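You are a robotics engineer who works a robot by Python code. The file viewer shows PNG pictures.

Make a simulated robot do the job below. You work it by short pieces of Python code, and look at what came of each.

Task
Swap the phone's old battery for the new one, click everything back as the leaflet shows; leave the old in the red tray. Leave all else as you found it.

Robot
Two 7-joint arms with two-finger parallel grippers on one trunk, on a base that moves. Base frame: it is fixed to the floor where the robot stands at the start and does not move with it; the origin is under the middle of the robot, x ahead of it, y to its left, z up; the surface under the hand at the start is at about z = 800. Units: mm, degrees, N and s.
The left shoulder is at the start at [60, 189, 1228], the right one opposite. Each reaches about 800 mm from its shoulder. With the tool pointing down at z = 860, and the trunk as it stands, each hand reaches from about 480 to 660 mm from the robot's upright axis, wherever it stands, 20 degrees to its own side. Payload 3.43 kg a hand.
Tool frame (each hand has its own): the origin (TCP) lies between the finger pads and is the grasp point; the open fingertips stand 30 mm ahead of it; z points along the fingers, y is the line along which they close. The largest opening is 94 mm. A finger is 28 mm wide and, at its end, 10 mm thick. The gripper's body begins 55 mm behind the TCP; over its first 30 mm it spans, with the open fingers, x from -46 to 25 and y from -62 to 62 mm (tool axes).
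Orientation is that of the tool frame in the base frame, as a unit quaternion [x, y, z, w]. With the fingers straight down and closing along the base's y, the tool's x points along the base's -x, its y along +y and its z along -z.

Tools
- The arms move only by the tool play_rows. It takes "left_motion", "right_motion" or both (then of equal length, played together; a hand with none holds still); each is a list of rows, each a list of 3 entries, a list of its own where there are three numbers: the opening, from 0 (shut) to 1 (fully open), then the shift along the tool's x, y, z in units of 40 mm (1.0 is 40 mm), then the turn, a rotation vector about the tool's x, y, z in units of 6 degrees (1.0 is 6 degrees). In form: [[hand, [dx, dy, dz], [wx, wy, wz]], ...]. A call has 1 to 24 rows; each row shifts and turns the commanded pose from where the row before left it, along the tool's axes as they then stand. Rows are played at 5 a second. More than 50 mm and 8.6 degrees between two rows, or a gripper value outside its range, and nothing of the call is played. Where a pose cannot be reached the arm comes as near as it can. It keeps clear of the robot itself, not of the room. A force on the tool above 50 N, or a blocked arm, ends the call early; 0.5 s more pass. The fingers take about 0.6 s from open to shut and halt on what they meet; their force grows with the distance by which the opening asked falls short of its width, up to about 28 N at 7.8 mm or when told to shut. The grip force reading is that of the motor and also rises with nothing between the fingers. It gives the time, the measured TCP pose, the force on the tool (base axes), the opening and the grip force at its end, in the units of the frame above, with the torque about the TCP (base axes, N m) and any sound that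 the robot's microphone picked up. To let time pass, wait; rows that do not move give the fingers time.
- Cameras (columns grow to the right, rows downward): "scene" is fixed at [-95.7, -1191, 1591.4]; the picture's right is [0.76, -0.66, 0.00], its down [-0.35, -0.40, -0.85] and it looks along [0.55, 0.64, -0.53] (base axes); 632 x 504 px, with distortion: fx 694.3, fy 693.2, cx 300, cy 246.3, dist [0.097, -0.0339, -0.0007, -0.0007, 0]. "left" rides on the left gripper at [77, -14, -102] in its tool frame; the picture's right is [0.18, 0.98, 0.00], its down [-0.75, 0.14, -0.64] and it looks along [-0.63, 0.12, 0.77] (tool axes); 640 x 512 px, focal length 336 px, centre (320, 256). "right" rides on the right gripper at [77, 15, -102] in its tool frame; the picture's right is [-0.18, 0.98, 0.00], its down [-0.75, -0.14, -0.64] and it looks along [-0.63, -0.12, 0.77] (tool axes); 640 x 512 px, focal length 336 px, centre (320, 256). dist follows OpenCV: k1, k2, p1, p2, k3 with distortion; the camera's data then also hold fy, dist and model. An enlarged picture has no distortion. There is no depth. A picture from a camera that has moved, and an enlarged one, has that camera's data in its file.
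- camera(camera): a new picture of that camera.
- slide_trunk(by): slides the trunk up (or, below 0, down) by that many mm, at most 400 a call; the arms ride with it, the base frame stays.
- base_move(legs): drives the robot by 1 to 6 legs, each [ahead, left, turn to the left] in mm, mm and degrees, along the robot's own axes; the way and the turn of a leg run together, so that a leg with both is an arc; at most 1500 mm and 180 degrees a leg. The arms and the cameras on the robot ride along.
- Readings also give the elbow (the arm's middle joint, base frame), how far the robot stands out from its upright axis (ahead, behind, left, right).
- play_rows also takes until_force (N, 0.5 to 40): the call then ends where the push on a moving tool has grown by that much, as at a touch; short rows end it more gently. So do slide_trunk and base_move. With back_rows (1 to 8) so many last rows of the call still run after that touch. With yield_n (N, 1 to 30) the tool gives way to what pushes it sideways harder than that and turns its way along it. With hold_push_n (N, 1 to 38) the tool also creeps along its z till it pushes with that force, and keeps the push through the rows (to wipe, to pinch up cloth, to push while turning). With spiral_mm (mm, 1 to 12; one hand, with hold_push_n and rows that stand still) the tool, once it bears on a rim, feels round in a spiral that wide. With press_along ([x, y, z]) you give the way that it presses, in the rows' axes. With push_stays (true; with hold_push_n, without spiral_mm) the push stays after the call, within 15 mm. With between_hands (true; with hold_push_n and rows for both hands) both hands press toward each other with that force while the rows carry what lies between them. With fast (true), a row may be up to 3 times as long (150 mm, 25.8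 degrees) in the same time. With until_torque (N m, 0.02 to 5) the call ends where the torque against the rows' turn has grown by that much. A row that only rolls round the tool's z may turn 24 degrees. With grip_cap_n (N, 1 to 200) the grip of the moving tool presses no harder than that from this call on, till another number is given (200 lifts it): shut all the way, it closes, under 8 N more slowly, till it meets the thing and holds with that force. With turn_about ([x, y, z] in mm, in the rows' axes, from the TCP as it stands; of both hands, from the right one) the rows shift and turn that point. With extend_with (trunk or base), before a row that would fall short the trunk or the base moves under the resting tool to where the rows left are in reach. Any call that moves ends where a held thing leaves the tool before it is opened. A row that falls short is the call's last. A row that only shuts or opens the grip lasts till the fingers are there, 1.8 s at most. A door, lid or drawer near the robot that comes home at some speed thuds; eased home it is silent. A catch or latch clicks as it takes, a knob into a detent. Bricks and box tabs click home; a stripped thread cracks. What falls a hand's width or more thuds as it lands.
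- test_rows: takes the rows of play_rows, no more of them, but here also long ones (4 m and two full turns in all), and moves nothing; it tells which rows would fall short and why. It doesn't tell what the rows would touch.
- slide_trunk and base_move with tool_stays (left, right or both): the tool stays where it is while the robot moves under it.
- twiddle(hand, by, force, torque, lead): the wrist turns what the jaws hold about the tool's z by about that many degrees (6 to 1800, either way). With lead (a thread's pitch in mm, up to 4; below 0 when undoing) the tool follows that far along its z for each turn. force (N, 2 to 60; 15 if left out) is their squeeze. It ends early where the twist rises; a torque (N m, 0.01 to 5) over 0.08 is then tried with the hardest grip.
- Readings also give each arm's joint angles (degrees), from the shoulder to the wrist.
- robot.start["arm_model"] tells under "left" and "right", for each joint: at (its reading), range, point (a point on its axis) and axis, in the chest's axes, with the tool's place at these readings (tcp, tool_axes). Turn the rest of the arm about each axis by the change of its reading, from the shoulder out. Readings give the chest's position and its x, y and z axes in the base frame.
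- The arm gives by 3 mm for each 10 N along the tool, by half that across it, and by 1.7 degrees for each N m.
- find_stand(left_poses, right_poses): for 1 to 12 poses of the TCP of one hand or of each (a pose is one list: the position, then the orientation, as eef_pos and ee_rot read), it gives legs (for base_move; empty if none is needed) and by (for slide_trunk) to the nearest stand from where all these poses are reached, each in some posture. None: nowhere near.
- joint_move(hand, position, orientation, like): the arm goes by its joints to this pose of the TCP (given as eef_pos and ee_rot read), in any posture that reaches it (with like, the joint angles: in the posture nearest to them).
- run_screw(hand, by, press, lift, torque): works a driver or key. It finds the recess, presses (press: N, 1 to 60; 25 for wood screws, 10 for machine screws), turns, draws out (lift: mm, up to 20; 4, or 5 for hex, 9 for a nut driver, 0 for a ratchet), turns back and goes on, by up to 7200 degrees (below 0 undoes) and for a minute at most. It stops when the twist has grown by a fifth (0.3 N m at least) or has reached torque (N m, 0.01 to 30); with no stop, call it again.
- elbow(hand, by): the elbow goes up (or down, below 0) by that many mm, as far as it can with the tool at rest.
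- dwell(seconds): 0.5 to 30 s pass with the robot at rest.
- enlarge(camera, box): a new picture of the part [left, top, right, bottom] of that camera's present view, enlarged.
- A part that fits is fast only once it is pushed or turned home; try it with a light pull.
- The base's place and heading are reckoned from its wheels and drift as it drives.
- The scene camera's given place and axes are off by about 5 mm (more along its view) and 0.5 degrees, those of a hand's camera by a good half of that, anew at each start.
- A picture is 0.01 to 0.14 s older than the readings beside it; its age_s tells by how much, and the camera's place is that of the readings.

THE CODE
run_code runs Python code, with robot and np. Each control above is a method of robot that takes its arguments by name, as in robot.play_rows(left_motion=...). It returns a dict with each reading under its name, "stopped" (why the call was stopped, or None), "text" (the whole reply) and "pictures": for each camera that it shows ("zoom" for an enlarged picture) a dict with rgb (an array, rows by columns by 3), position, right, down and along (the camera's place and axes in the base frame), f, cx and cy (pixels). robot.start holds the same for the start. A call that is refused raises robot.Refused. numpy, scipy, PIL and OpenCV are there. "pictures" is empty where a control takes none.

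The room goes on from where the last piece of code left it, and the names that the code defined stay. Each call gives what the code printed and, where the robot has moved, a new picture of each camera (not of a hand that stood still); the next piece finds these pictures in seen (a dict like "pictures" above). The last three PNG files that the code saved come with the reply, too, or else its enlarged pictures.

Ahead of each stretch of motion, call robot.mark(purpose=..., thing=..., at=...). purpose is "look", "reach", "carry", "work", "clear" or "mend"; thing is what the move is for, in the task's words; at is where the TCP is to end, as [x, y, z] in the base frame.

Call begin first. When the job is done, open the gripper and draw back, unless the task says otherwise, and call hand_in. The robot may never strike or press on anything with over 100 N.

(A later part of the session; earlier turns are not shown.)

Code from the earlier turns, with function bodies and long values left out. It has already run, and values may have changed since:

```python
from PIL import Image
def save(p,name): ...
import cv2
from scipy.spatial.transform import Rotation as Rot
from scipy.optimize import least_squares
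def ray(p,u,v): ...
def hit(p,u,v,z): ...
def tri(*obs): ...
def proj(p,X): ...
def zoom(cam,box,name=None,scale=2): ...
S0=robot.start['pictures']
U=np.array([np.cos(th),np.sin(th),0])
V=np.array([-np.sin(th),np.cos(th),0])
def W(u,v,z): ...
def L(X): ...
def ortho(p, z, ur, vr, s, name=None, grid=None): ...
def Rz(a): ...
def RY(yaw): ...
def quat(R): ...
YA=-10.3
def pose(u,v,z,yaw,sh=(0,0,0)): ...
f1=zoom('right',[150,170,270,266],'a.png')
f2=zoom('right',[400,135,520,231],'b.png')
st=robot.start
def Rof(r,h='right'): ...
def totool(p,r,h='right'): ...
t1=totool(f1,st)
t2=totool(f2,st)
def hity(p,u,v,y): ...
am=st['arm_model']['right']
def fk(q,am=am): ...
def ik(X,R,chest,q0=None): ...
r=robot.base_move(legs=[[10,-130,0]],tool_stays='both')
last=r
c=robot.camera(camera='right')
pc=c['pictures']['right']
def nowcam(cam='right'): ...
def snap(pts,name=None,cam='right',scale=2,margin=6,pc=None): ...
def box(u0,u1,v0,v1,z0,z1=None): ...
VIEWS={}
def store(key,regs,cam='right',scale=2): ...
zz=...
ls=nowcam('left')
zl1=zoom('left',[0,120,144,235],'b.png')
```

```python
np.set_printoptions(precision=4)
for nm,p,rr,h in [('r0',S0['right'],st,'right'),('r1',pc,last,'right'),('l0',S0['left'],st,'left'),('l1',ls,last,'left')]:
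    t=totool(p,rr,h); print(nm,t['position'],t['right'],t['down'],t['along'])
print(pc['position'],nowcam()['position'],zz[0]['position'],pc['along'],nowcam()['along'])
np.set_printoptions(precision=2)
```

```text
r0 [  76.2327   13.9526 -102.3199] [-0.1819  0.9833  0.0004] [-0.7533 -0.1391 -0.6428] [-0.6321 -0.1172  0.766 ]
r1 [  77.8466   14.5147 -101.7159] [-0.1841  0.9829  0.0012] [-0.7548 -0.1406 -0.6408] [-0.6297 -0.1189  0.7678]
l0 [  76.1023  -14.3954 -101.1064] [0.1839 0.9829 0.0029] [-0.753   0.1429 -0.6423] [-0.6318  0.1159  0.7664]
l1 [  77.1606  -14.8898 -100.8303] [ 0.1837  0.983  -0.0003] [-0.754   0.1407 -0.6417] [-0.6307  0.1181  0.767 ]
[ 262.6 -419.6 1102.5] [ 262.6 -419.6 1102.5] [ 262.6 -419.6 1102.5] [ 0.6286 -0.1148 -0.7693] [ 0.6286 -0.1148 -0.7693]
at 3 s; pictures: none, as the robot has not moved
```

```python
def camR(p):
    M=np.c_[p['right'],p['down'],p['along']];u_,s_,v_=np.linalg.svd(M);return u_@v_
_a=totool(S0['right'],st);_b=totool(pc,last)
CP=np.array([77.,14.5,-101.8]); CR=Rot.from_matrix([camR(_a),camR(_b)]).mean().as_matrix()
def tcp_from_cam(p):
    R=camR(p)@CR.T; return p['position']-R@CP,R
class G: pass
g=G(); g.p,g.R=tcp_from_cam(pc); g.open=1.0; g.log=[]
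def rows_for(poses,opens):
    p,R=g.p.copy(),g.R.copy();rows=[]
    for (q,Q),o in zip(poses,opens):
        d=R.T@(q-p)/40;w=Rot.from_matrix(R.T@Q).as_rotvec(degrees=True)/6
        rows.append([float(np.clip(o,0,1)),[float(x) for x in d],[float(x) for x in w]]);p,R=q,Q
    return rows
def ang(R):
    e=Rot.from_matrix(R@RY(0).T).as_euler('zyx',degrees=True); return np.array([e[0],e[1],e[2]])
def report(r):
    global last
    last=r; p=r['pictures'].get('right') or nowcam(); cp,cR=tcp_from_cam(p); g.cp,g.cR=cp,cR
    F=np.array(r['right_contact_force']);T=np.array(r['right_ft_torque'])
    ex={k:v for k,v in r.items() if k not in st and k not in('pictures',)}
    print('t',r['t'],'cmd',L(g.p),'read',L(r['right_eef_pos']),'cam',L(cp),'ang',ang(cR),'F',np.array([F@U,F@V,F[2]]),'T',np.array([T@U,T@V,T[2]]),'gap',r['right_finger_gap'],'gf',r['right_gripper_force'],'stop',r['stopped'],ex if ex else '')
    g.log.append((g.p.copy(),g.R.copy(),np.array(r['right_eef_pos']),cp,cR,F))
def play(poses,opens,**kw):
    r=robot.play_rows(right_motion=rows_for(poses,opens),**kw)
    g.p,g.R=poses[-1][0].copy(),poses[-1][1].copy();g.open=opens[-1]
    report(r);return r
def curve(pts,rad):
    pts=[np.array(p,float) for p in pts];out=[pts[0]]
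    for i in range(1,len(pts)-1):
        a,b,c=pts[i-1],pts[i],pts[i+1];la,lc=np.linalg.norm(a-b),np.linalg.norm(c-b)
        if la<1e-6 or lc<1e-6: continue
        ra=min(rad,la*(.5 if i>1 else .8));rc=min(rad,lc*(.5 if i<len(pts)-2 else .8))
        s,e=b+(a-b)*ra/la,b+(c-b)*rc/lc
        out+=[(1-t)**2*s+2*t*(1-t)*b+t*t*e for t in np.linspace(0,1,15)]
    out.append(pts[-1]);return np.array(out)
def plan(pts,R=None,gap=None,step=30,rad=25,n=None,turn=(0,1),grip=(0,1)):
    P=curve([g.p]+list(pts),rad);s=np.r_[0,np.cumsum(np.linalg.norm(np.diff(P,axis=0),axis=1))]
    R=g.R if R is None else R;w=Rot.from_matrix(R@g.R.T).as_rotvec();A=np.degrees(np.linalg.norm(w))
    if n is None: n=int(min(24,max(3,np.ceil(1.5*s[-1]/step),np.ceil(A/7.8/(turn[1]-turn[0]))+1)))
    t=np.arange(1,n+1)/n;e=3*t**2-2*t**3
    o1=g.open if gap is None else gap/94.
    fr=lambda ab:np.clip((t-ab[0])/(ab[1]-ab[0]),0,1)
    poses=[(np.array([np.interp(x*s[-1],s,P[:,k]) for k in range(3)]),Rot.from_rotvec(w*f).as_matrix()@g.R) for x,f in zip(e,fr(turn))]
    return poses,list(g.open+(o1-g.open)*fr(grip))
def go(pts,R=None,gap=None,kw={},**k):
    return play(*plan(pts,R,gap,**k),**kw)
RA=RY(YA); RB=RY(YA-90)
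print(L(hit(zl1,205,427,843.4)),L(hit(zl1,238,640,843.4)),L(hit(zl1,275,826,843.4)))
robot.mark(purpose='reach',thing='camera ring 1',at=list(W(-21,64,869.5)))
r=go([W(-25,55,925)],RA,gap=40,step=36); print(r['text'])
```

```text
[-18.86  62.46 843.4 ] [  3.13  61.79 843.4 ] [ 23.99  61.86 843.4 ]
t 6.5 cmd [-25.  55. 925.] read [-25.25  57.31 926.1 ] cam [-24.89  56.83 926.27] ang [-10.31  -0.06   0.  ] F [ 0.34 -0.75  1.1 ] T [-0.01 -0.01 -0.01] gap 40.1 gf 0.0 stop None {"right joints allow a turn about the tool's z of": [150.0, -180.0]}
t: 6.5
left_eef_pos: [406.8, -72.5, 979.2]
left_ee_rot: [-0.002, 1.0, 0.001, 0.0]
left_contact_force: [-1.1, 0.3, 0.8]
left_ft_torque: [-0.01, 0.0, -0.05]
left_finger_gap: 94.2
left_gripper_force: 0.2
left_joint angles: [-21.2, 30.6, 25.2, 103.3, -0.2, 20.8, 21.3]
left_elbow: [285.8, -27.4, 1426.6]
right_eef_pos: [474.4, -290.1, 926.1]
right_ee_rot: [0.089, 0.996, 0.0, 0.001]
right_contact_force: [0.2, -0.8, 1.1]
right_ft_torque: [-0.01, -0.01, -0.01]
right_finger_gap: 40.1
right_gripper_force: 0.0
right_joint angles: [-4.1, 46.2, 19.5, 93.2, -0.3, 21.0, 14.8]
right_elbow: [344.3, -297.8, 1372.8]
right joints allow a turn about the tool's z of: [150.0, -180.0]
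trunk travel left (down, up): [-800.0, 190.0]
robot x, y, heading: [9.0, -134.5, 0.2]
stands out: [513.0, 230.0, 273.0, 259.0]
chest position: [11.7, -132.7, 1228.1]
chest axes: [[1.0, 0.0034, -0.002], [-0.0034, 1.0, 0.0003], [0.002, -0.0003, 1.0]]
at 7 s; pictures: scene, right
```

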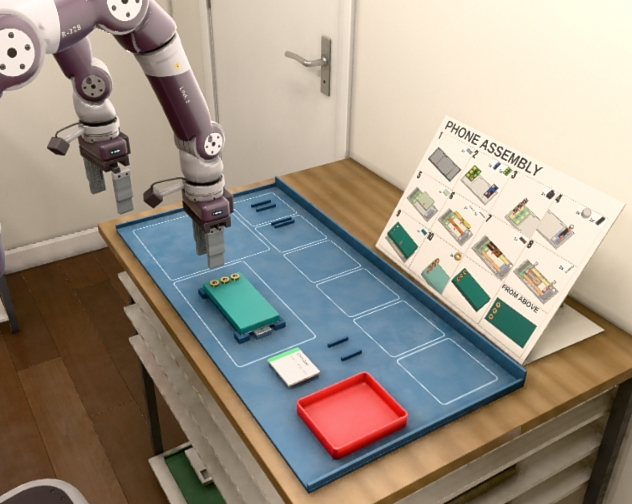

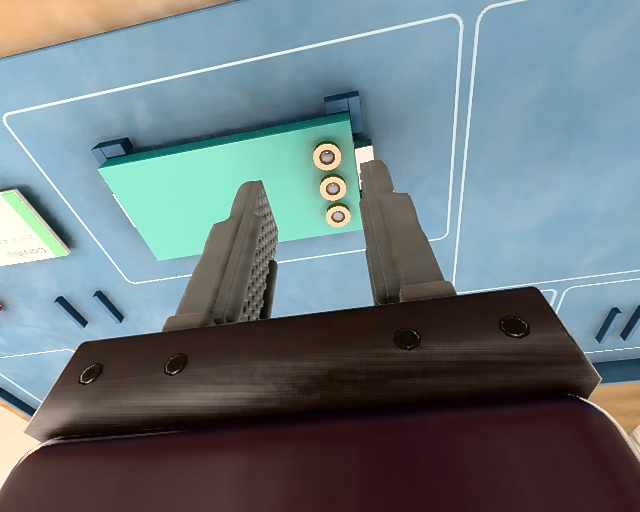

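```python
zz=store('p1',[box(-48,48,40,92,814,845),box(-50,50,-95,-40,814,840),box(-50,50,-50,30,814,840),box(-32,32,-200,-150,814,826),box(75,125,-215,-160,812,820)])
Image.fromarray(zz[0]['rgb']).save('a.png');Image.fromarray(zz[1]['rgb']).save('b.png')
f3=zoom('right',[230,150,400,286],'c.png')
sc1=zoom('scene',[190,262,300,350]); 
```

```text
at 7 s; pictures: a.png, b.png, c.png
```

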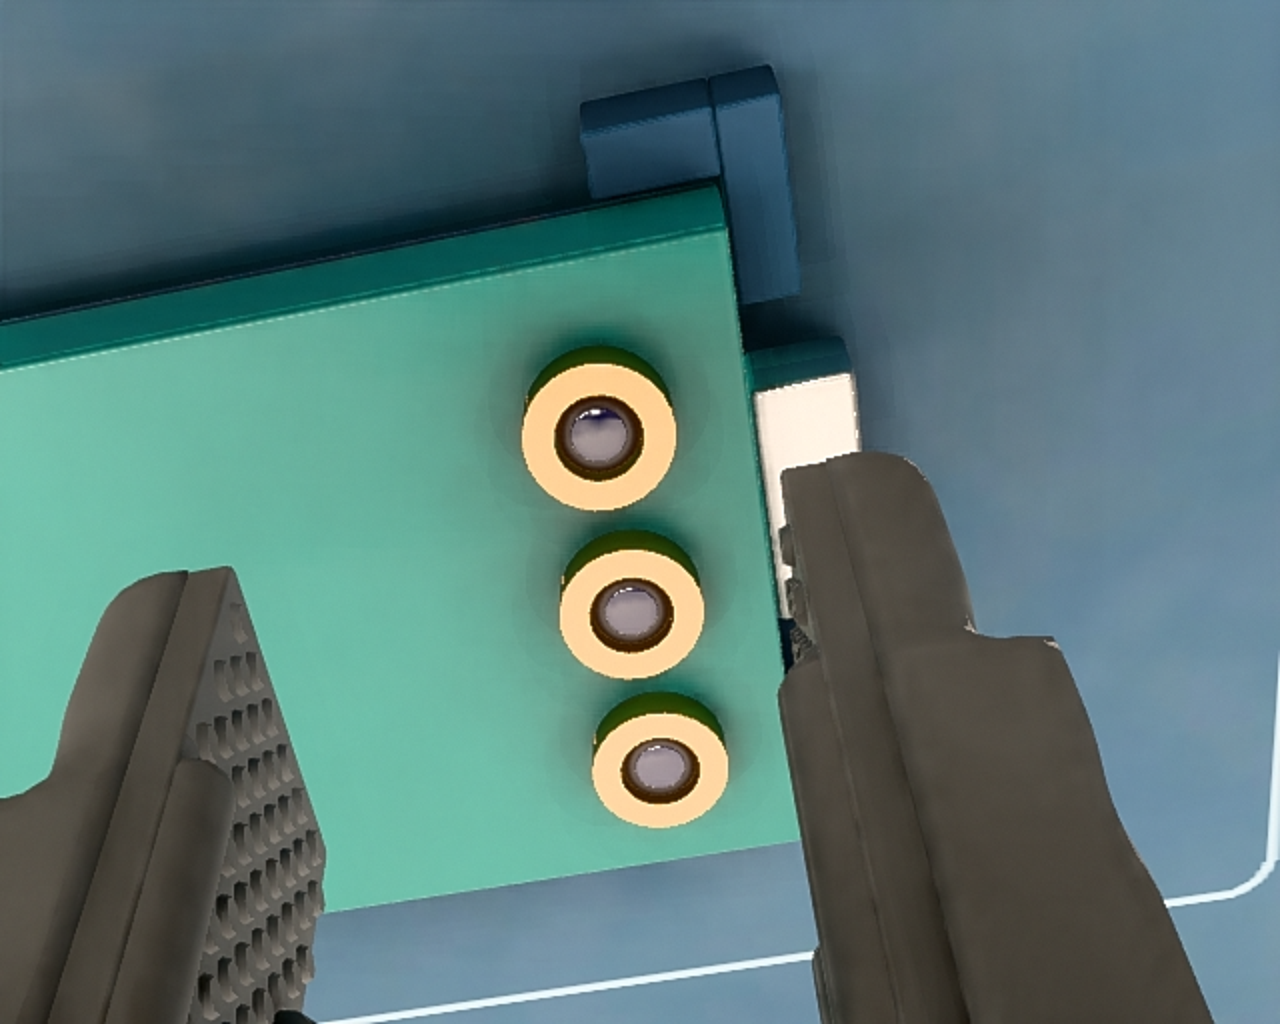

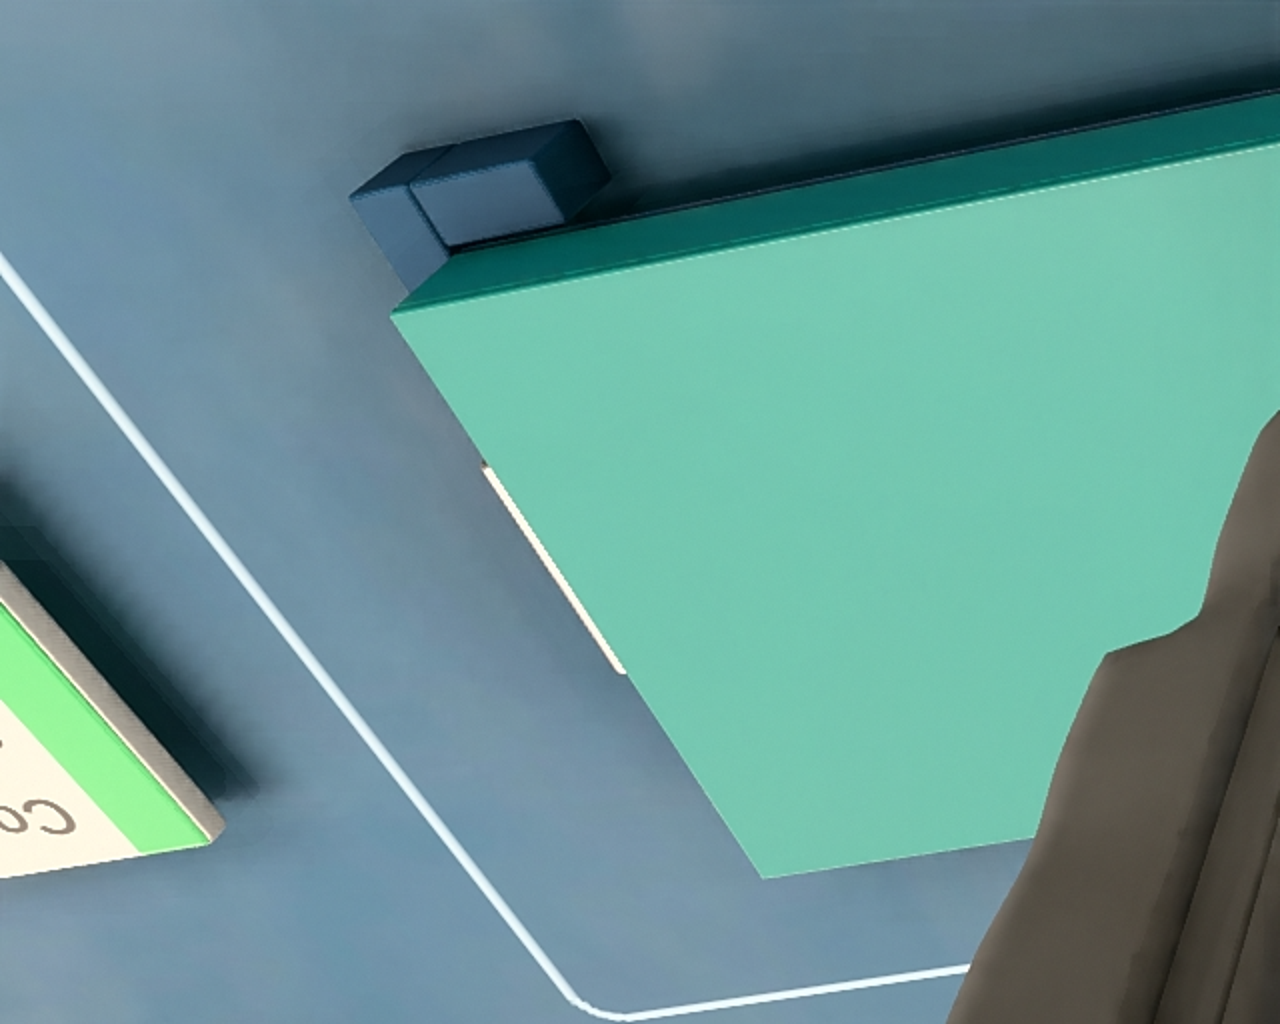

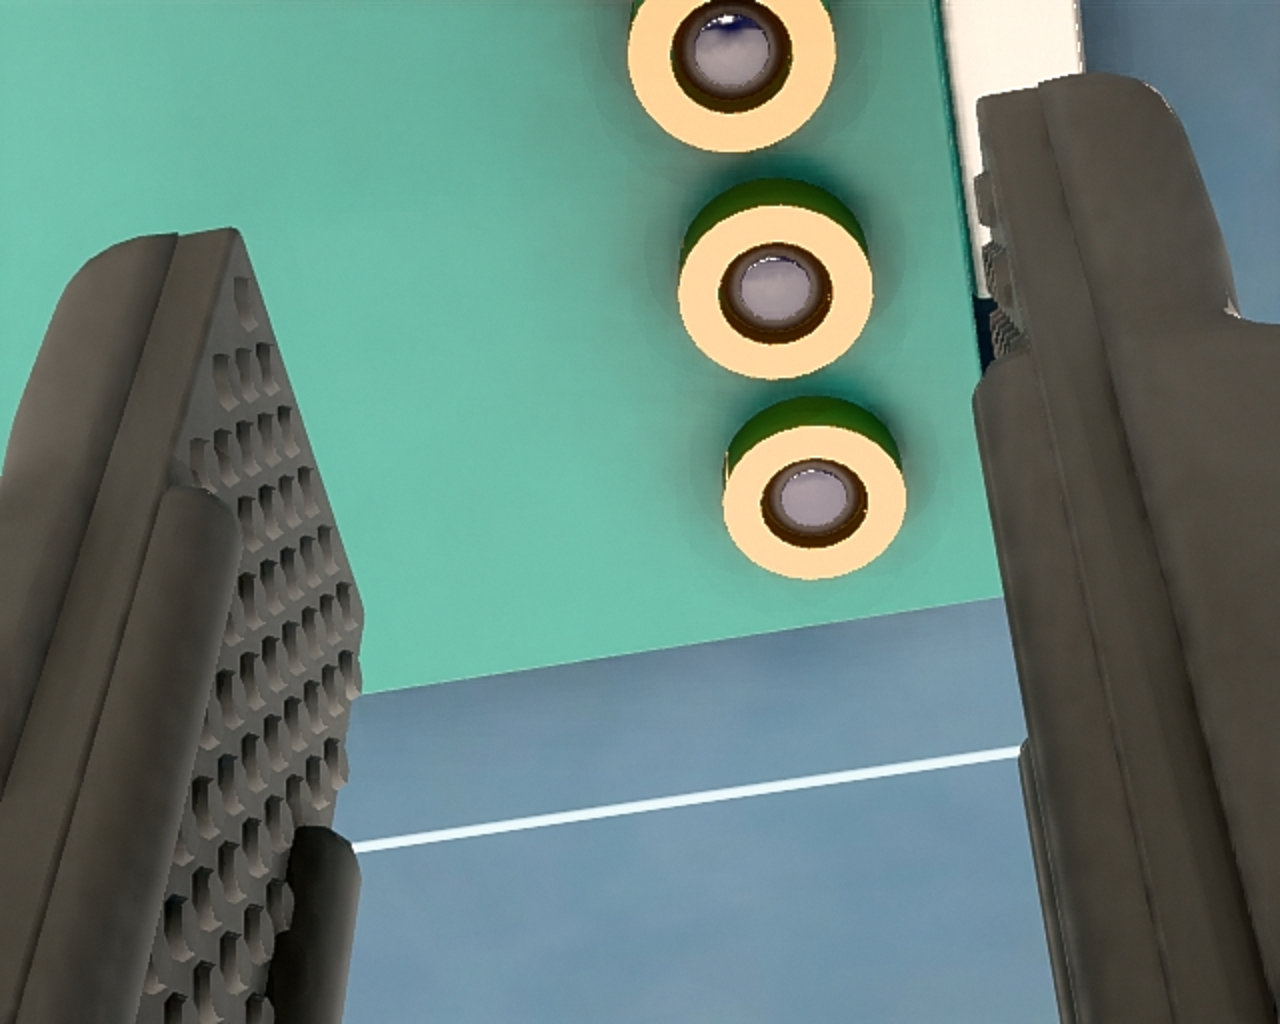

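```python
def ncoord(p,u,v): return np.array([(u-p['cx'])/p['f'],(v-p['cy'])/p['f']])
def ring_contours(p,mina=1500):
    im=p['rgb'].astype(int);m=((im[...,0]>200)&(im[...,0]-im[...,2]>55)&(im[...,1]>130)).astype(np.uint8)
    m=cv2.morphologyEx(m,cv2.MORPH_OPEN,np.ones((3,3),np.uint8))
    cs,_=cv2.findContours(m,cv2.RETR_EXTERNAL,cv2.CHAIN_APPROX_NONE)
    return sorted([c[:,0,:].astype(float) for c in cs if cv2.contourArea(c)>mina],key=lambda c:c[:,1].mean())
P0=VIEWS['p0']['z'];P1=VIEWS['p1']['z']
FING=[(f1,549,219,-1,1,94),(f1,793,745,-1,-1,94),(f2,286,175,1,1,94),(f2,274,805,1,-1,94),(f3,238,227,-1,1,40.1),(f3,365,607,-1,-1,40.1),(f3,976,98,1,1,40.1)]
# cover corners: (view key, picture, u, v, su, sv)
COR=[('p0',P0[0],393,279,-1,-1),('p0',P0[0],358,856,1,-1),('p1',P1[1],390,316,-1,-1),('p1',P1[1],763,879,1,-1),('p1',P1[0],726,233,-1,1)]
FREE=[[('p0',P0[0],303,135),('p1',P1[1],349,199)],[('p0',P0[0],518,133),('p1',P1[1],531,158)]]
EDG=[('p1',P1[0],330,912,1),('p1',P1[0],795,841,1),('p0',P0[0],1270,850,1),('p0',P0[0],1160,275,-1)]
RINGC=[('p1',P1[0],i,c[::25]) for i,c in enumerate(ring_contours(P1[0]))]
print(len(RINGC))
def solve(verbose=True):
    keys=list(VIEWS); base={k:tcp_from_cam(VIEWS[k]['full']) for k in keys}
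    def unpack(x): return x[:3],x[3:6],x[6],x[7],x[8:12],x[12:14],x[14:18],x[18:18+3*len(FREE)].reshape(-1,3),x[18+3*len(FREE):].reshape(-1,6)
    def f(x):
        dc,dr,w,e,ph,sz,rg,fr,vn=unpack(x);cp=CP+dc;cr=CR@Rot.from_rotvec(np.radians(dr)).as_matrix();res=[]
        for p,u,v,sy,sx,gap in FING:
            X=cr.T@(np.array([sx*w,sy*(gap/2+e),30])-cp);res+=list((X[:2]/X[2]-ncoord(p,u,v))/.0012)
        cam={}
        for k,n in zip(keys,vn):
            t,R=base[k];t=t+n[:3];R=Rot.from_rotvec(np.radians(n[3:])).as_matrix()@R;cam[k]=(t+R@cp,R@cr)
        Rp=Rz(YA+ph[3]);op=W(ph[0],ph[1],ph[2])
        def pr(k,X): c,R=cam[k];Y=R.T@(X-c);return Y[:2]/Y[2]
        def onpl(k,p,u,v,h):
            c,R=cam[k];d=R@np.r_[ncoord(p,u,v),1];return Rp.T@(c+d*(op[2]+h-c[2])/d[2]-op)
        for k,p,u,v,su,sv in COR: res+=list((pr(k,op+Rp@np.array([su*sz[0]/2,sv*sz[1]/2,0]))-ncoord(p,u,v))/.0006)
        for X,ob in zip(fr,FREE):
            for k,p,u,v in ob: res+=list((pr(k,X)-ncoord(p,u,v))/.001)
        for k,p,u,v,su in EDG: res.append((onpl(k,p,u,v,0)[0]-su*sz[0]/2)/.15)
        for k,p,i,c in RINGC:
            for u,v in c: q=onpl(k,p,u,v,rg[2]);res.append((np.hypot(q[0]-(i-1)*rg[0],q[1]-rg[1])-rg[3])/.2)
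        res+=list(dc/3)+list(dr/.3)+[e/.5]+list((vn/np.array([.35,.35,.35,.07,.07,.07])).ravel())
        return np.array(res)
    fr0=[tri(*[(p,u,v) for k,p,u,v in ob])[0] for ob in FREE]
    x0=np.r_[np.zeros(6),13.7,0,0,0,839,0,76,160,21.5,63,5,7.5,np.ravel(fr0),np.zeros(6*len(keys))]
    s=least_squares(f,x0);sd=np.sqrt(np.diag(np.linalg.inv(s.jac.T@s.jac)))
    for nm,a,b in zip('dc dr w e phone size ring free viewnoise'.split(),unpack(s.x),unpack(sd)): print(nm,np.round(a,2),'+-',np.round(b,2) if nm not in('free','viewnoise') else '')
    print('cost',s.cost,len(s.fun),s.fun[:14].round(1)); return unpack(s.x)
sol=solve()
```

```text
3
dc [-1.91  1.18  2.57] +- [0.47 0.39 0.63]
dr [-0.22  0.1  -0.04] +- [0.13 0.14 0.08]
w 13.7 +- 0.1
e 0.66 +- 0.18
phone [  3.49  -0.43 832.56   0.28] +- [0.63 0.39 0.9  0.11]
size [ 75.94 156.53] +- [0.26 0.54]
ring [21.12 62.25  4.8   8.01] +- [0.09 0.22 0.17 0.04]
free [[ 432.66 -429.24  817.57]
 [ 435.87 -408.27  817.96]] +- 
viewnoise [[ 0.26 -0.19  0.08  0.   -0.02 -0.04]
 [-0.26  0.19 -0.08  0.03  0.    0.  ]] +- 
cost 15.447335646144651 103 [ 0.1 -0.7  0.3  0.2  0.1  0.5 -0.1 -2.8  0.1 -0.4  0.1  2.8 -0.4  0.5]
at 7 s; pictures: none, as the robot has not moved
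```

```python
g.p=g.cp.copy()
RA=RY(-10.05)
r=go([W(-17.9,61.7,900),W(-17.9,61.7,879)],RA,gap=25,step=20)
zz=store('p2',[box(-45,45,45,85,830,840),box(-45,45,-85,-40,820,835),box(-50,50,-50,30,814,840)])
Image.fromarray(zz[0]['rgb']).save('a.png');Image.fromarray(zz[1]['rgb']).save('b.png')
f4=zoom('right',[255,150,375,246],'c.png')
```

```text
t 7.7 cmd [-17.9  61.7 879. ] read [-16.65  59.18 877.3 ] cam [-17.69  61.8  877.54] ang [-9.75 -0.23  0.11] F [-0.64 -0.42 -0.7 ] T [0.   0.   0.05] gap 25.3 gf 0.2 stop None {"right joints allow a turn about the tool's z of": [150.0, -180.0]}
at 8 s; pictures: scene, right, a.png, b.png, c.png
```

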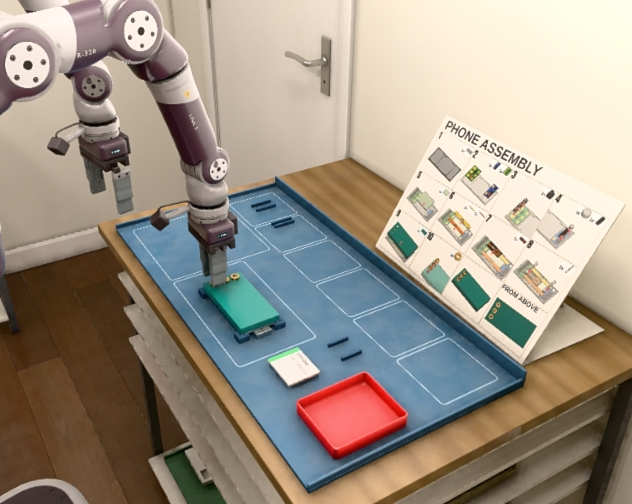

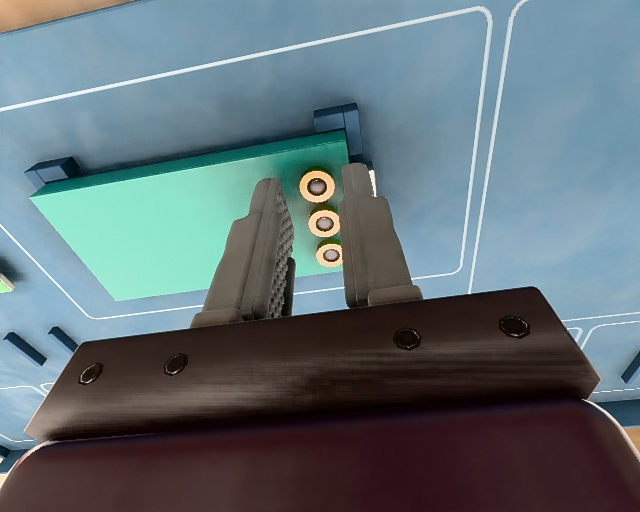

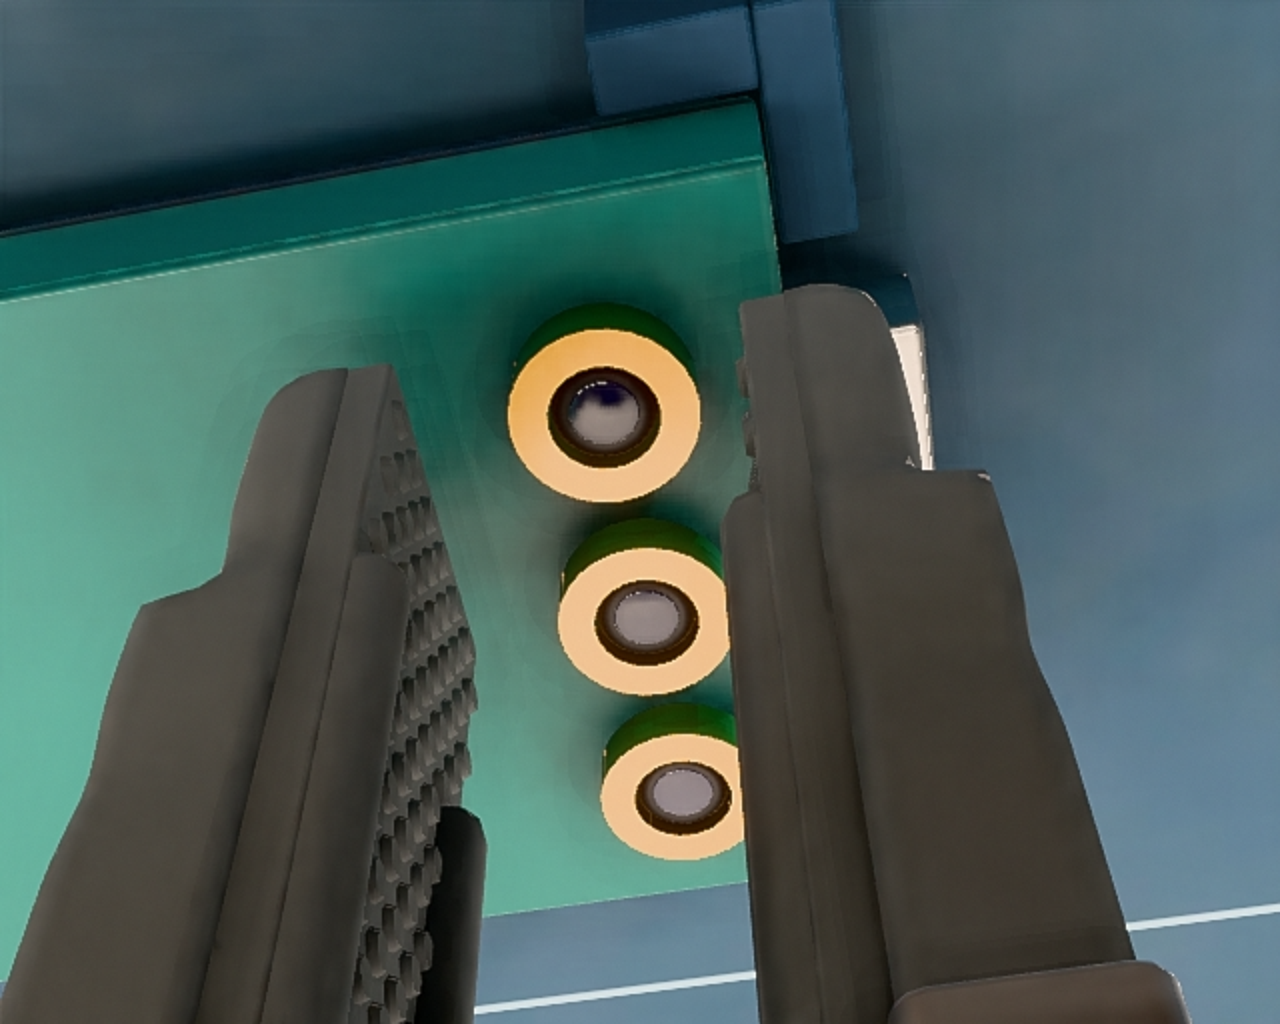

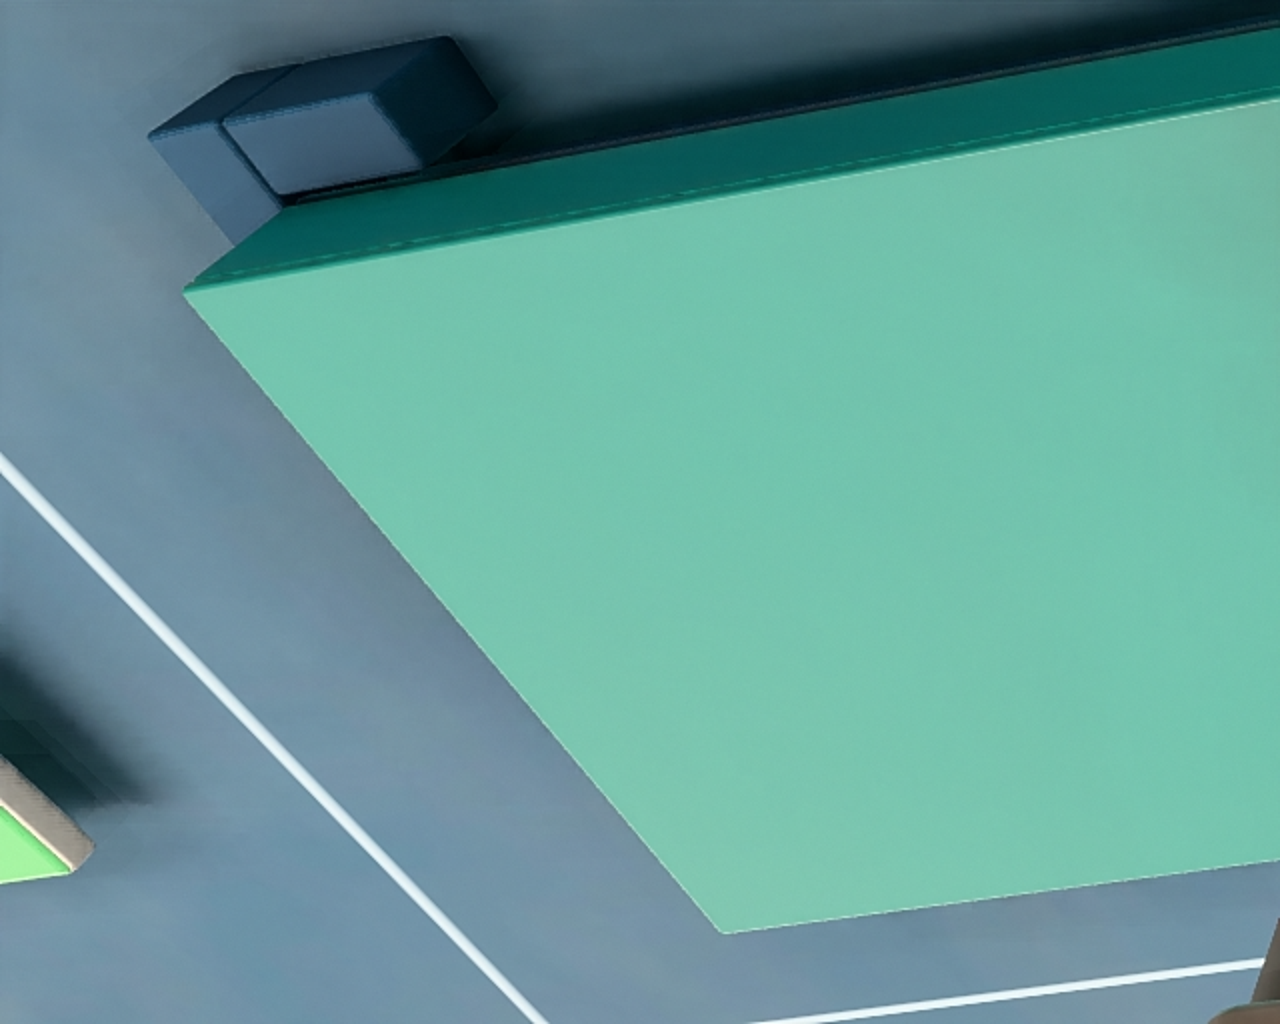

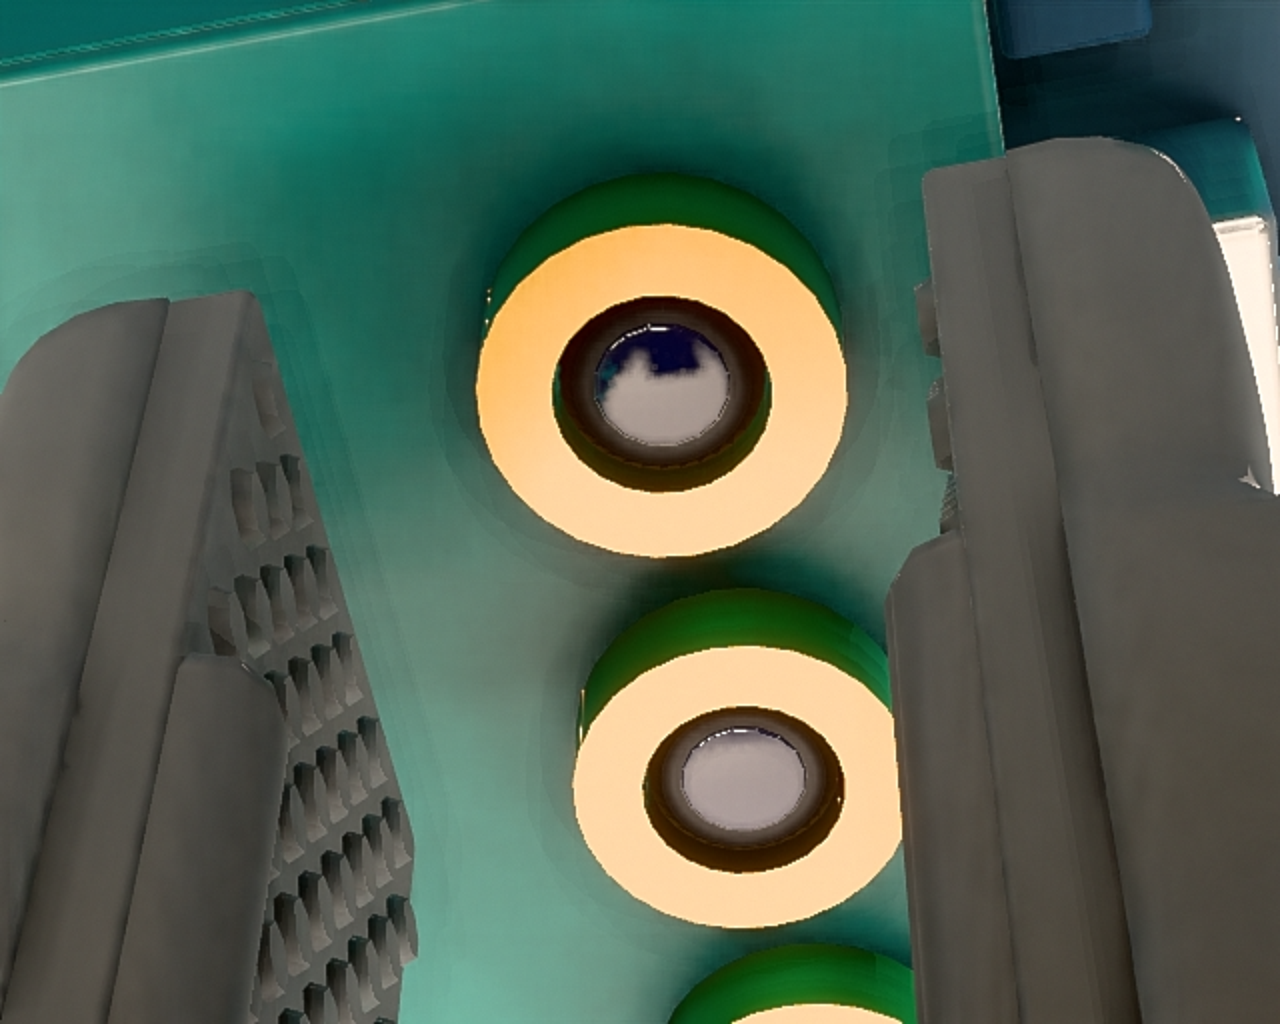

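```python
print(r['pictures'].keys()); print(r['text'])
for nm,p in [('stored',VIEWS['p2']['full']),('zoom',f4),('seen',seen['right']),('now',nowcam())]+[('ret',q) for k,q in r['pictures'].items() if k=='right']:
    t,R=tcp_from_cam(p); print(nm,L(t),ang(R),p['age_s'])
P2=VIEWS['p2']['z']
FING+=[(f4,254,290,-1,1,25.3),(f4,415,852,-1,-1,25.3),(f4,921,172,1,1,25.3)]
COR+=[('p2',P2[1],182,292,-1,-1),('p2',P2[1],722,935,1,-1),('p2',P2[0],765,164,-1,1)]
FREE[0].append(('p2',P2[1],148,137));FREE[1].append(('p2',P2[1],373,95))
EDG+=[('p2',P2[0],486,917,1),('p2',P2[0],745,884,1),('p2',P2[1],1275,860,1)]
cs=ring_contours(P2[0]);print(len(cs))
RINGC+=[('p2',P2[0],i,c[c[:,0]<(720 if i else 9999)][::25]) for i,c in enumerate(cs)]
sol=solve()
```

```text
dict_keys([])
t: 7.7
left_eef_pos: [406.7, -72.5, 979.3]
left_ee_rot: [-0.002, 1.0, 0.001, 0.0]
left_contact_force: [-0.2, 0.1, -1.1]
left_ft_torque: [0.0, -0.02, 0.02]
left_finger_gap: 94.2
left_gripper_force: 0.0
left_joint angles: [-21.2, 30.6, 25.2, 103.4, -0.2, 20.8, 21.4]
left_elbow: [285.8, -27.4, 1426.6]
right_eef_pos: [483.2, -289.8, 877.3]
right_ee_rot: [0.085, 0.996, -0.001, 0.002]
right_contact_force: [-0.7, -0.3, -0.7]
right_ft_torque: [0.0, 0.0, 0.05]
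right_finger_gap: 25.3
right_gripper_force: 0.2
right_joint angles: [-4.4, 54.5, 20.0, 86.6, -0.2, 18.5, 14.5]
right_elbow: [362.0, -295.7, 1326.9]
right joints allow a turn about the tool's z of: [150.0, -180.0]
trunk travel left (down, up): [-800.0, 190.0]
robot x, y, heading: [9.0, -134.5, 0.2]
stands out: [521.0, 230.0, 273.0, 260.0]
chest position: [11.8, -132.7, 1228.1]
chest axes: [[1.0, 0.0034, -0.002], [-0.0034, 1.0, 0.0003], [0.002, -0.0003, 1.0]]
stored [-17.69  61.8  877.54] [-9.75 -0.23  0.11] 0.11
zoom [-17.69  61.8  877.54] [-9.75 -0.23  0.11] 0.11
seen [-17.69  61.8  877.54] [-9.75 -0.23  0.11] 0.11
now [-17.69  61.8  877.54] [-9.75 -0.23  0.11] 0.11
3
dc [-2.36  1.25  2.52] +- [0.35 0.29 0.48]
dr [-0.06  0.05 -0.07] +- [0.09 0.11 0.07]
w 13.7 +- 0.08
e 0.61 +- 0.12
phone [  3.52  -0.25 831.7    0.33] +- [0.47 0.3  0.67 0.09]
size [ 76.08 156.9 ] +- [0.21 0.46]
ring [21.11 62.35  5.02  8.  ] +- [0.07 0.19 0.1  0.03]
free [[ 432.61 -429.27  816.75]
 [ 436.   -408.33  817.15]] +- 
viewnoise [[ 0.23 -0.14  0.19  0.01 -0.05 -0.04]
 [-0.25  0.48 -0.29  0.06 -0.02  0.03]
 [ 0.01 -0.34  0.09 -0.05  0.07 -0.03]] +- 
cost 24.804768370953497 177 [ 0.2 -0.7  0.3  0.5  0.2  0.5  0.1 -2.4  0.3 -0.4  0.2  3.1 -0.6  0.5]
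at 8 s; pictures: none, as the robot has not moved
```

```python
r=robot.dwell(seconds=0.5); report(r); print(r['text'])
```

```text
t 8.2 cmd [-17.9  61.7 879. ] read [-16.73  59.06 877.3 ] cam [-17.83  61.78 877.69] ang [-9.77 -0.27  0.12] F [0.64 0.42 0.9 ] T [0.01 0.02 0.  ] gap 25.3 gf 0.1 stop None {'left_mean force': [-0.07, 0.4, -0.01], 'right_mean force': [0.03, -0.18, -0.18]}
t: 8.2
left_eef_pos: [406.9, -72.5, 979.2]
left_ee_rot: [-0.002, 1.0, 0.001, 0.0]
left_contact_force: [-0.3, -0.4, -0.8]
left_mean force: [-0.07, 0.4, -0.01]
left_ft_torque: [0.02, 0.0, -0.02]
left_finger_gap: 94.2
left_gripper_force: 0.1
left_joint angles: [-21.2, 30.6, 25.2, 103.4, -0.2, 20.8, 21.4]
left_elbow: [285.8, -27.4, 1426.6]
right_eef_pos: [483.1, -289.9, 877.3]
right_ee_rot: [0.085, 0.996, -0.001, 0.002]
right_contact_force: [0.7, 0.3, 0.9]
right_mean force: [0.03, -0.18, -0.18]
right_ft_torque: [0.01, 0.02, 0.0]
right_finger_gap: 25.3
right_gripper_force: 0.1
right_joint angles: [-4.4, 54.5, 20.1, 86.7, -0.1, 18.4, 14.5]
right_elbow: [362.0, -295.7, 1326.9]
trunk travel left (down, up): [-800.0, 190.0]
robot x, y, heading: [9.0, -134.5, 0.2]
stands out: [521.0, 230.0, 273.0, 260.0]
chest position: [11.8, -132.7, 1228.1]
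chest axes: [[1.0, 0.0034, -0.0021], [-0.0034, 1.0, 0.0003], [0.0021, -0.0003, 1.0]]
at 8 s; pictures: scene
```

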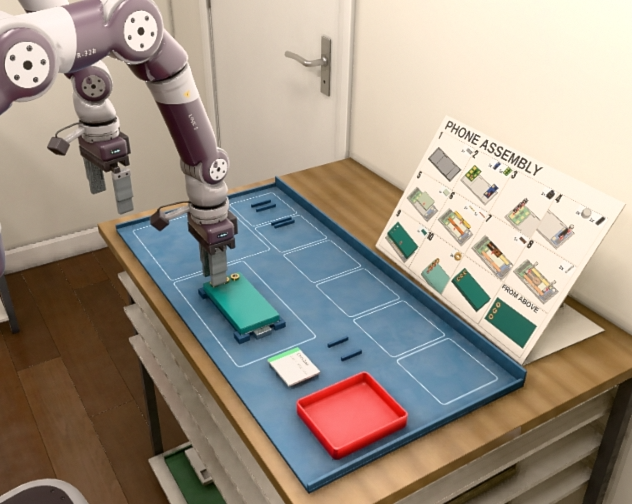

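```python
def fkw(r):
    p,R=fk(r['right_joint angles']);A=np.array(r['chest axes']).T
    return np.array(r['chest position'])+A@p,A@R
for rr in (st,VIEWS['p0']['r'],VIEWS['p1']['r'],VIEWS['p2']['r'],r):
    p,R=fkw(rr); print(L(p),ang(R),'read',L(rr['right_eef_pos']),ang(Rof(rr)))
for k in VIEWS: t,R=tcp_from_cam(VIEWS[k]['full']); print(k,L(t),ang(R))
```

```text
[-133.92 -105.89 1001.17] [-0.01 -0.01 -0.  ] read [-133.03 -108.03  999.4 ] [-0.11  0.11  0.11]
[-133.72 -107.14 1002.31] [0.19 0.08 0.04] read [-131.53 -107.86 1000.6 ] [0.23 0.11 0.11]
[-26.69  57.18 927.27] [-10.23  -0.09  -0.17] read [-25.25  57.31 926.1 ] [-10.21  -0.11  -0.01]
[-17.78  61.83 880.05] [-9.72 -0.38 -0.1 ] read [-16.65  59.18 877.3 ] [-9.76 -0.22 -0.13]
[-19.01  61.62 879.3 ] [-9.82 -0.27 -0.08] read [-16.73  59.06 877.3 ] [-9.76 -0.22 -0.13]
p0 [-132.51 -108.13 1000.41] [0.16 0.19 0.11]
p1 [-24.89  56.83 926.27] [-10.31  -0.06   0.  ]
p2 [-17.69  61.8  877.54] [-9.75 -0.23  0.11]
at 8 s; pictures: none, as the robot has not moved
```

```python
dc,dr,_,_,ph,sz,rg,fr,vn=sol
CP2=CP+dc; CR2=CR@Rot.from_rotvec(np.radians(dr)).as_matrix()
O=W(ph[0],ph[1],0); YA=YA+ph[3]; th=np.radians(YA); U=np.array([np.cos(th),np.sin(th),0]); V=np.array([-np.sin(th),np.cos(th),0])
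RA=RY(YA);RB=RY(YA-90); ZC=ph[2]
def fix(p):
    if p.get('fixed'): return p
    t,R=tcp_from_cam(p);q=dict(p);M=R@CR2;q.update(position=t+R@CP2,right=M[:,0],down=M[:,1],along=M[:,2],fixed=True);return q
def sync(dp=(0,0,0)): g.p=g.cp+np.array(dp); g.R=g.cR.copy()
def hold(gaps,**kw): return play([(g.p,g.R)]*len(gaps),[x/94. for x in gaps],**kw)
sync(vn[2][:3]); print(L(g.p))
r=go([W(-21.1,62.35,ZC+31.2)],RA,gap=23,n=4,kw=dict(until_force=5))
z=snap(box(-45,10,45,85,830,840),'a.png')
```

```text
[-20.93  61.81 877.78]
t 9.5 cmd [-21.1   62.35 862.9 ] read [-21.56  61.87 864.1 ] cam [-21.82  59.76 863.64] ang [-10.08   0.06  -0.22] F [0.42 1.09 2.3 ] T [ 0.07 -0.05  0.  ] gap 23.1 gf 0.0 stop None {"right joints allow a turn about the tool's z of": [150.0, -180.0]}
at 10 s; pictures: scene, right, a.png
```

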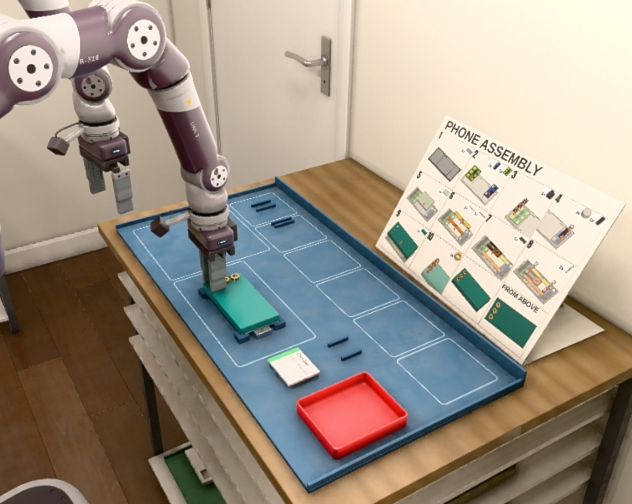

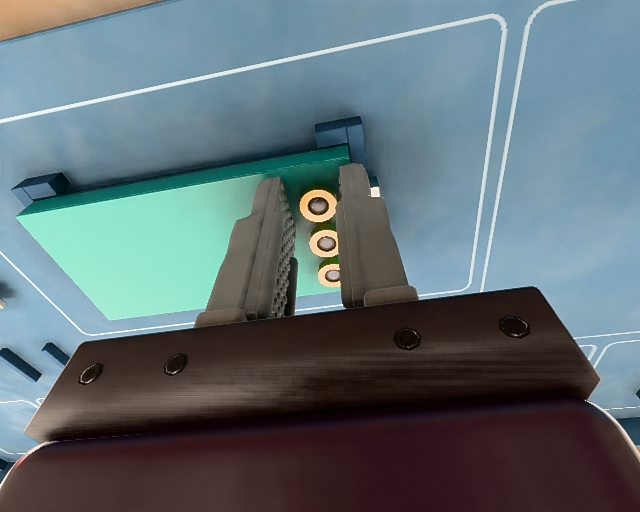

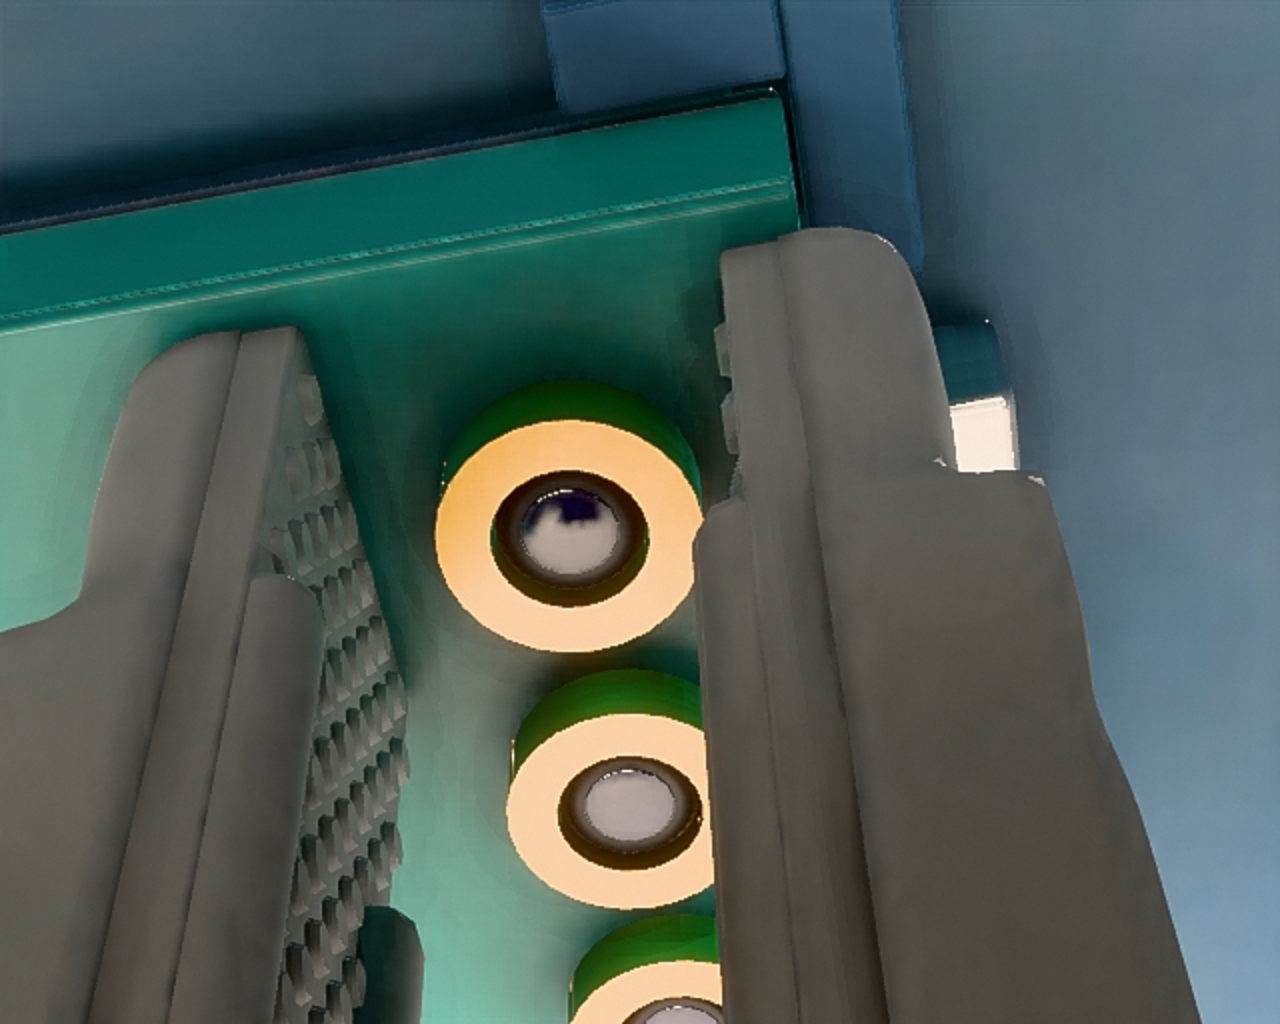

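```python
zz=store('p3',[box(-45,45,45,85,830,840),box(-45,45,-85,-40,820,835)])
a=ortho(fix(VIEWS['p1']['full']),806.7,(-110,180),(-200,260),2.6,'a.png',20)
b=ortho(fix(VIEWS['p0']['full']),806.7,(-110,180),(-260,200),2.6,'b.png',20)
```

```text
at 10 s; pictures: a.png, b.png
```

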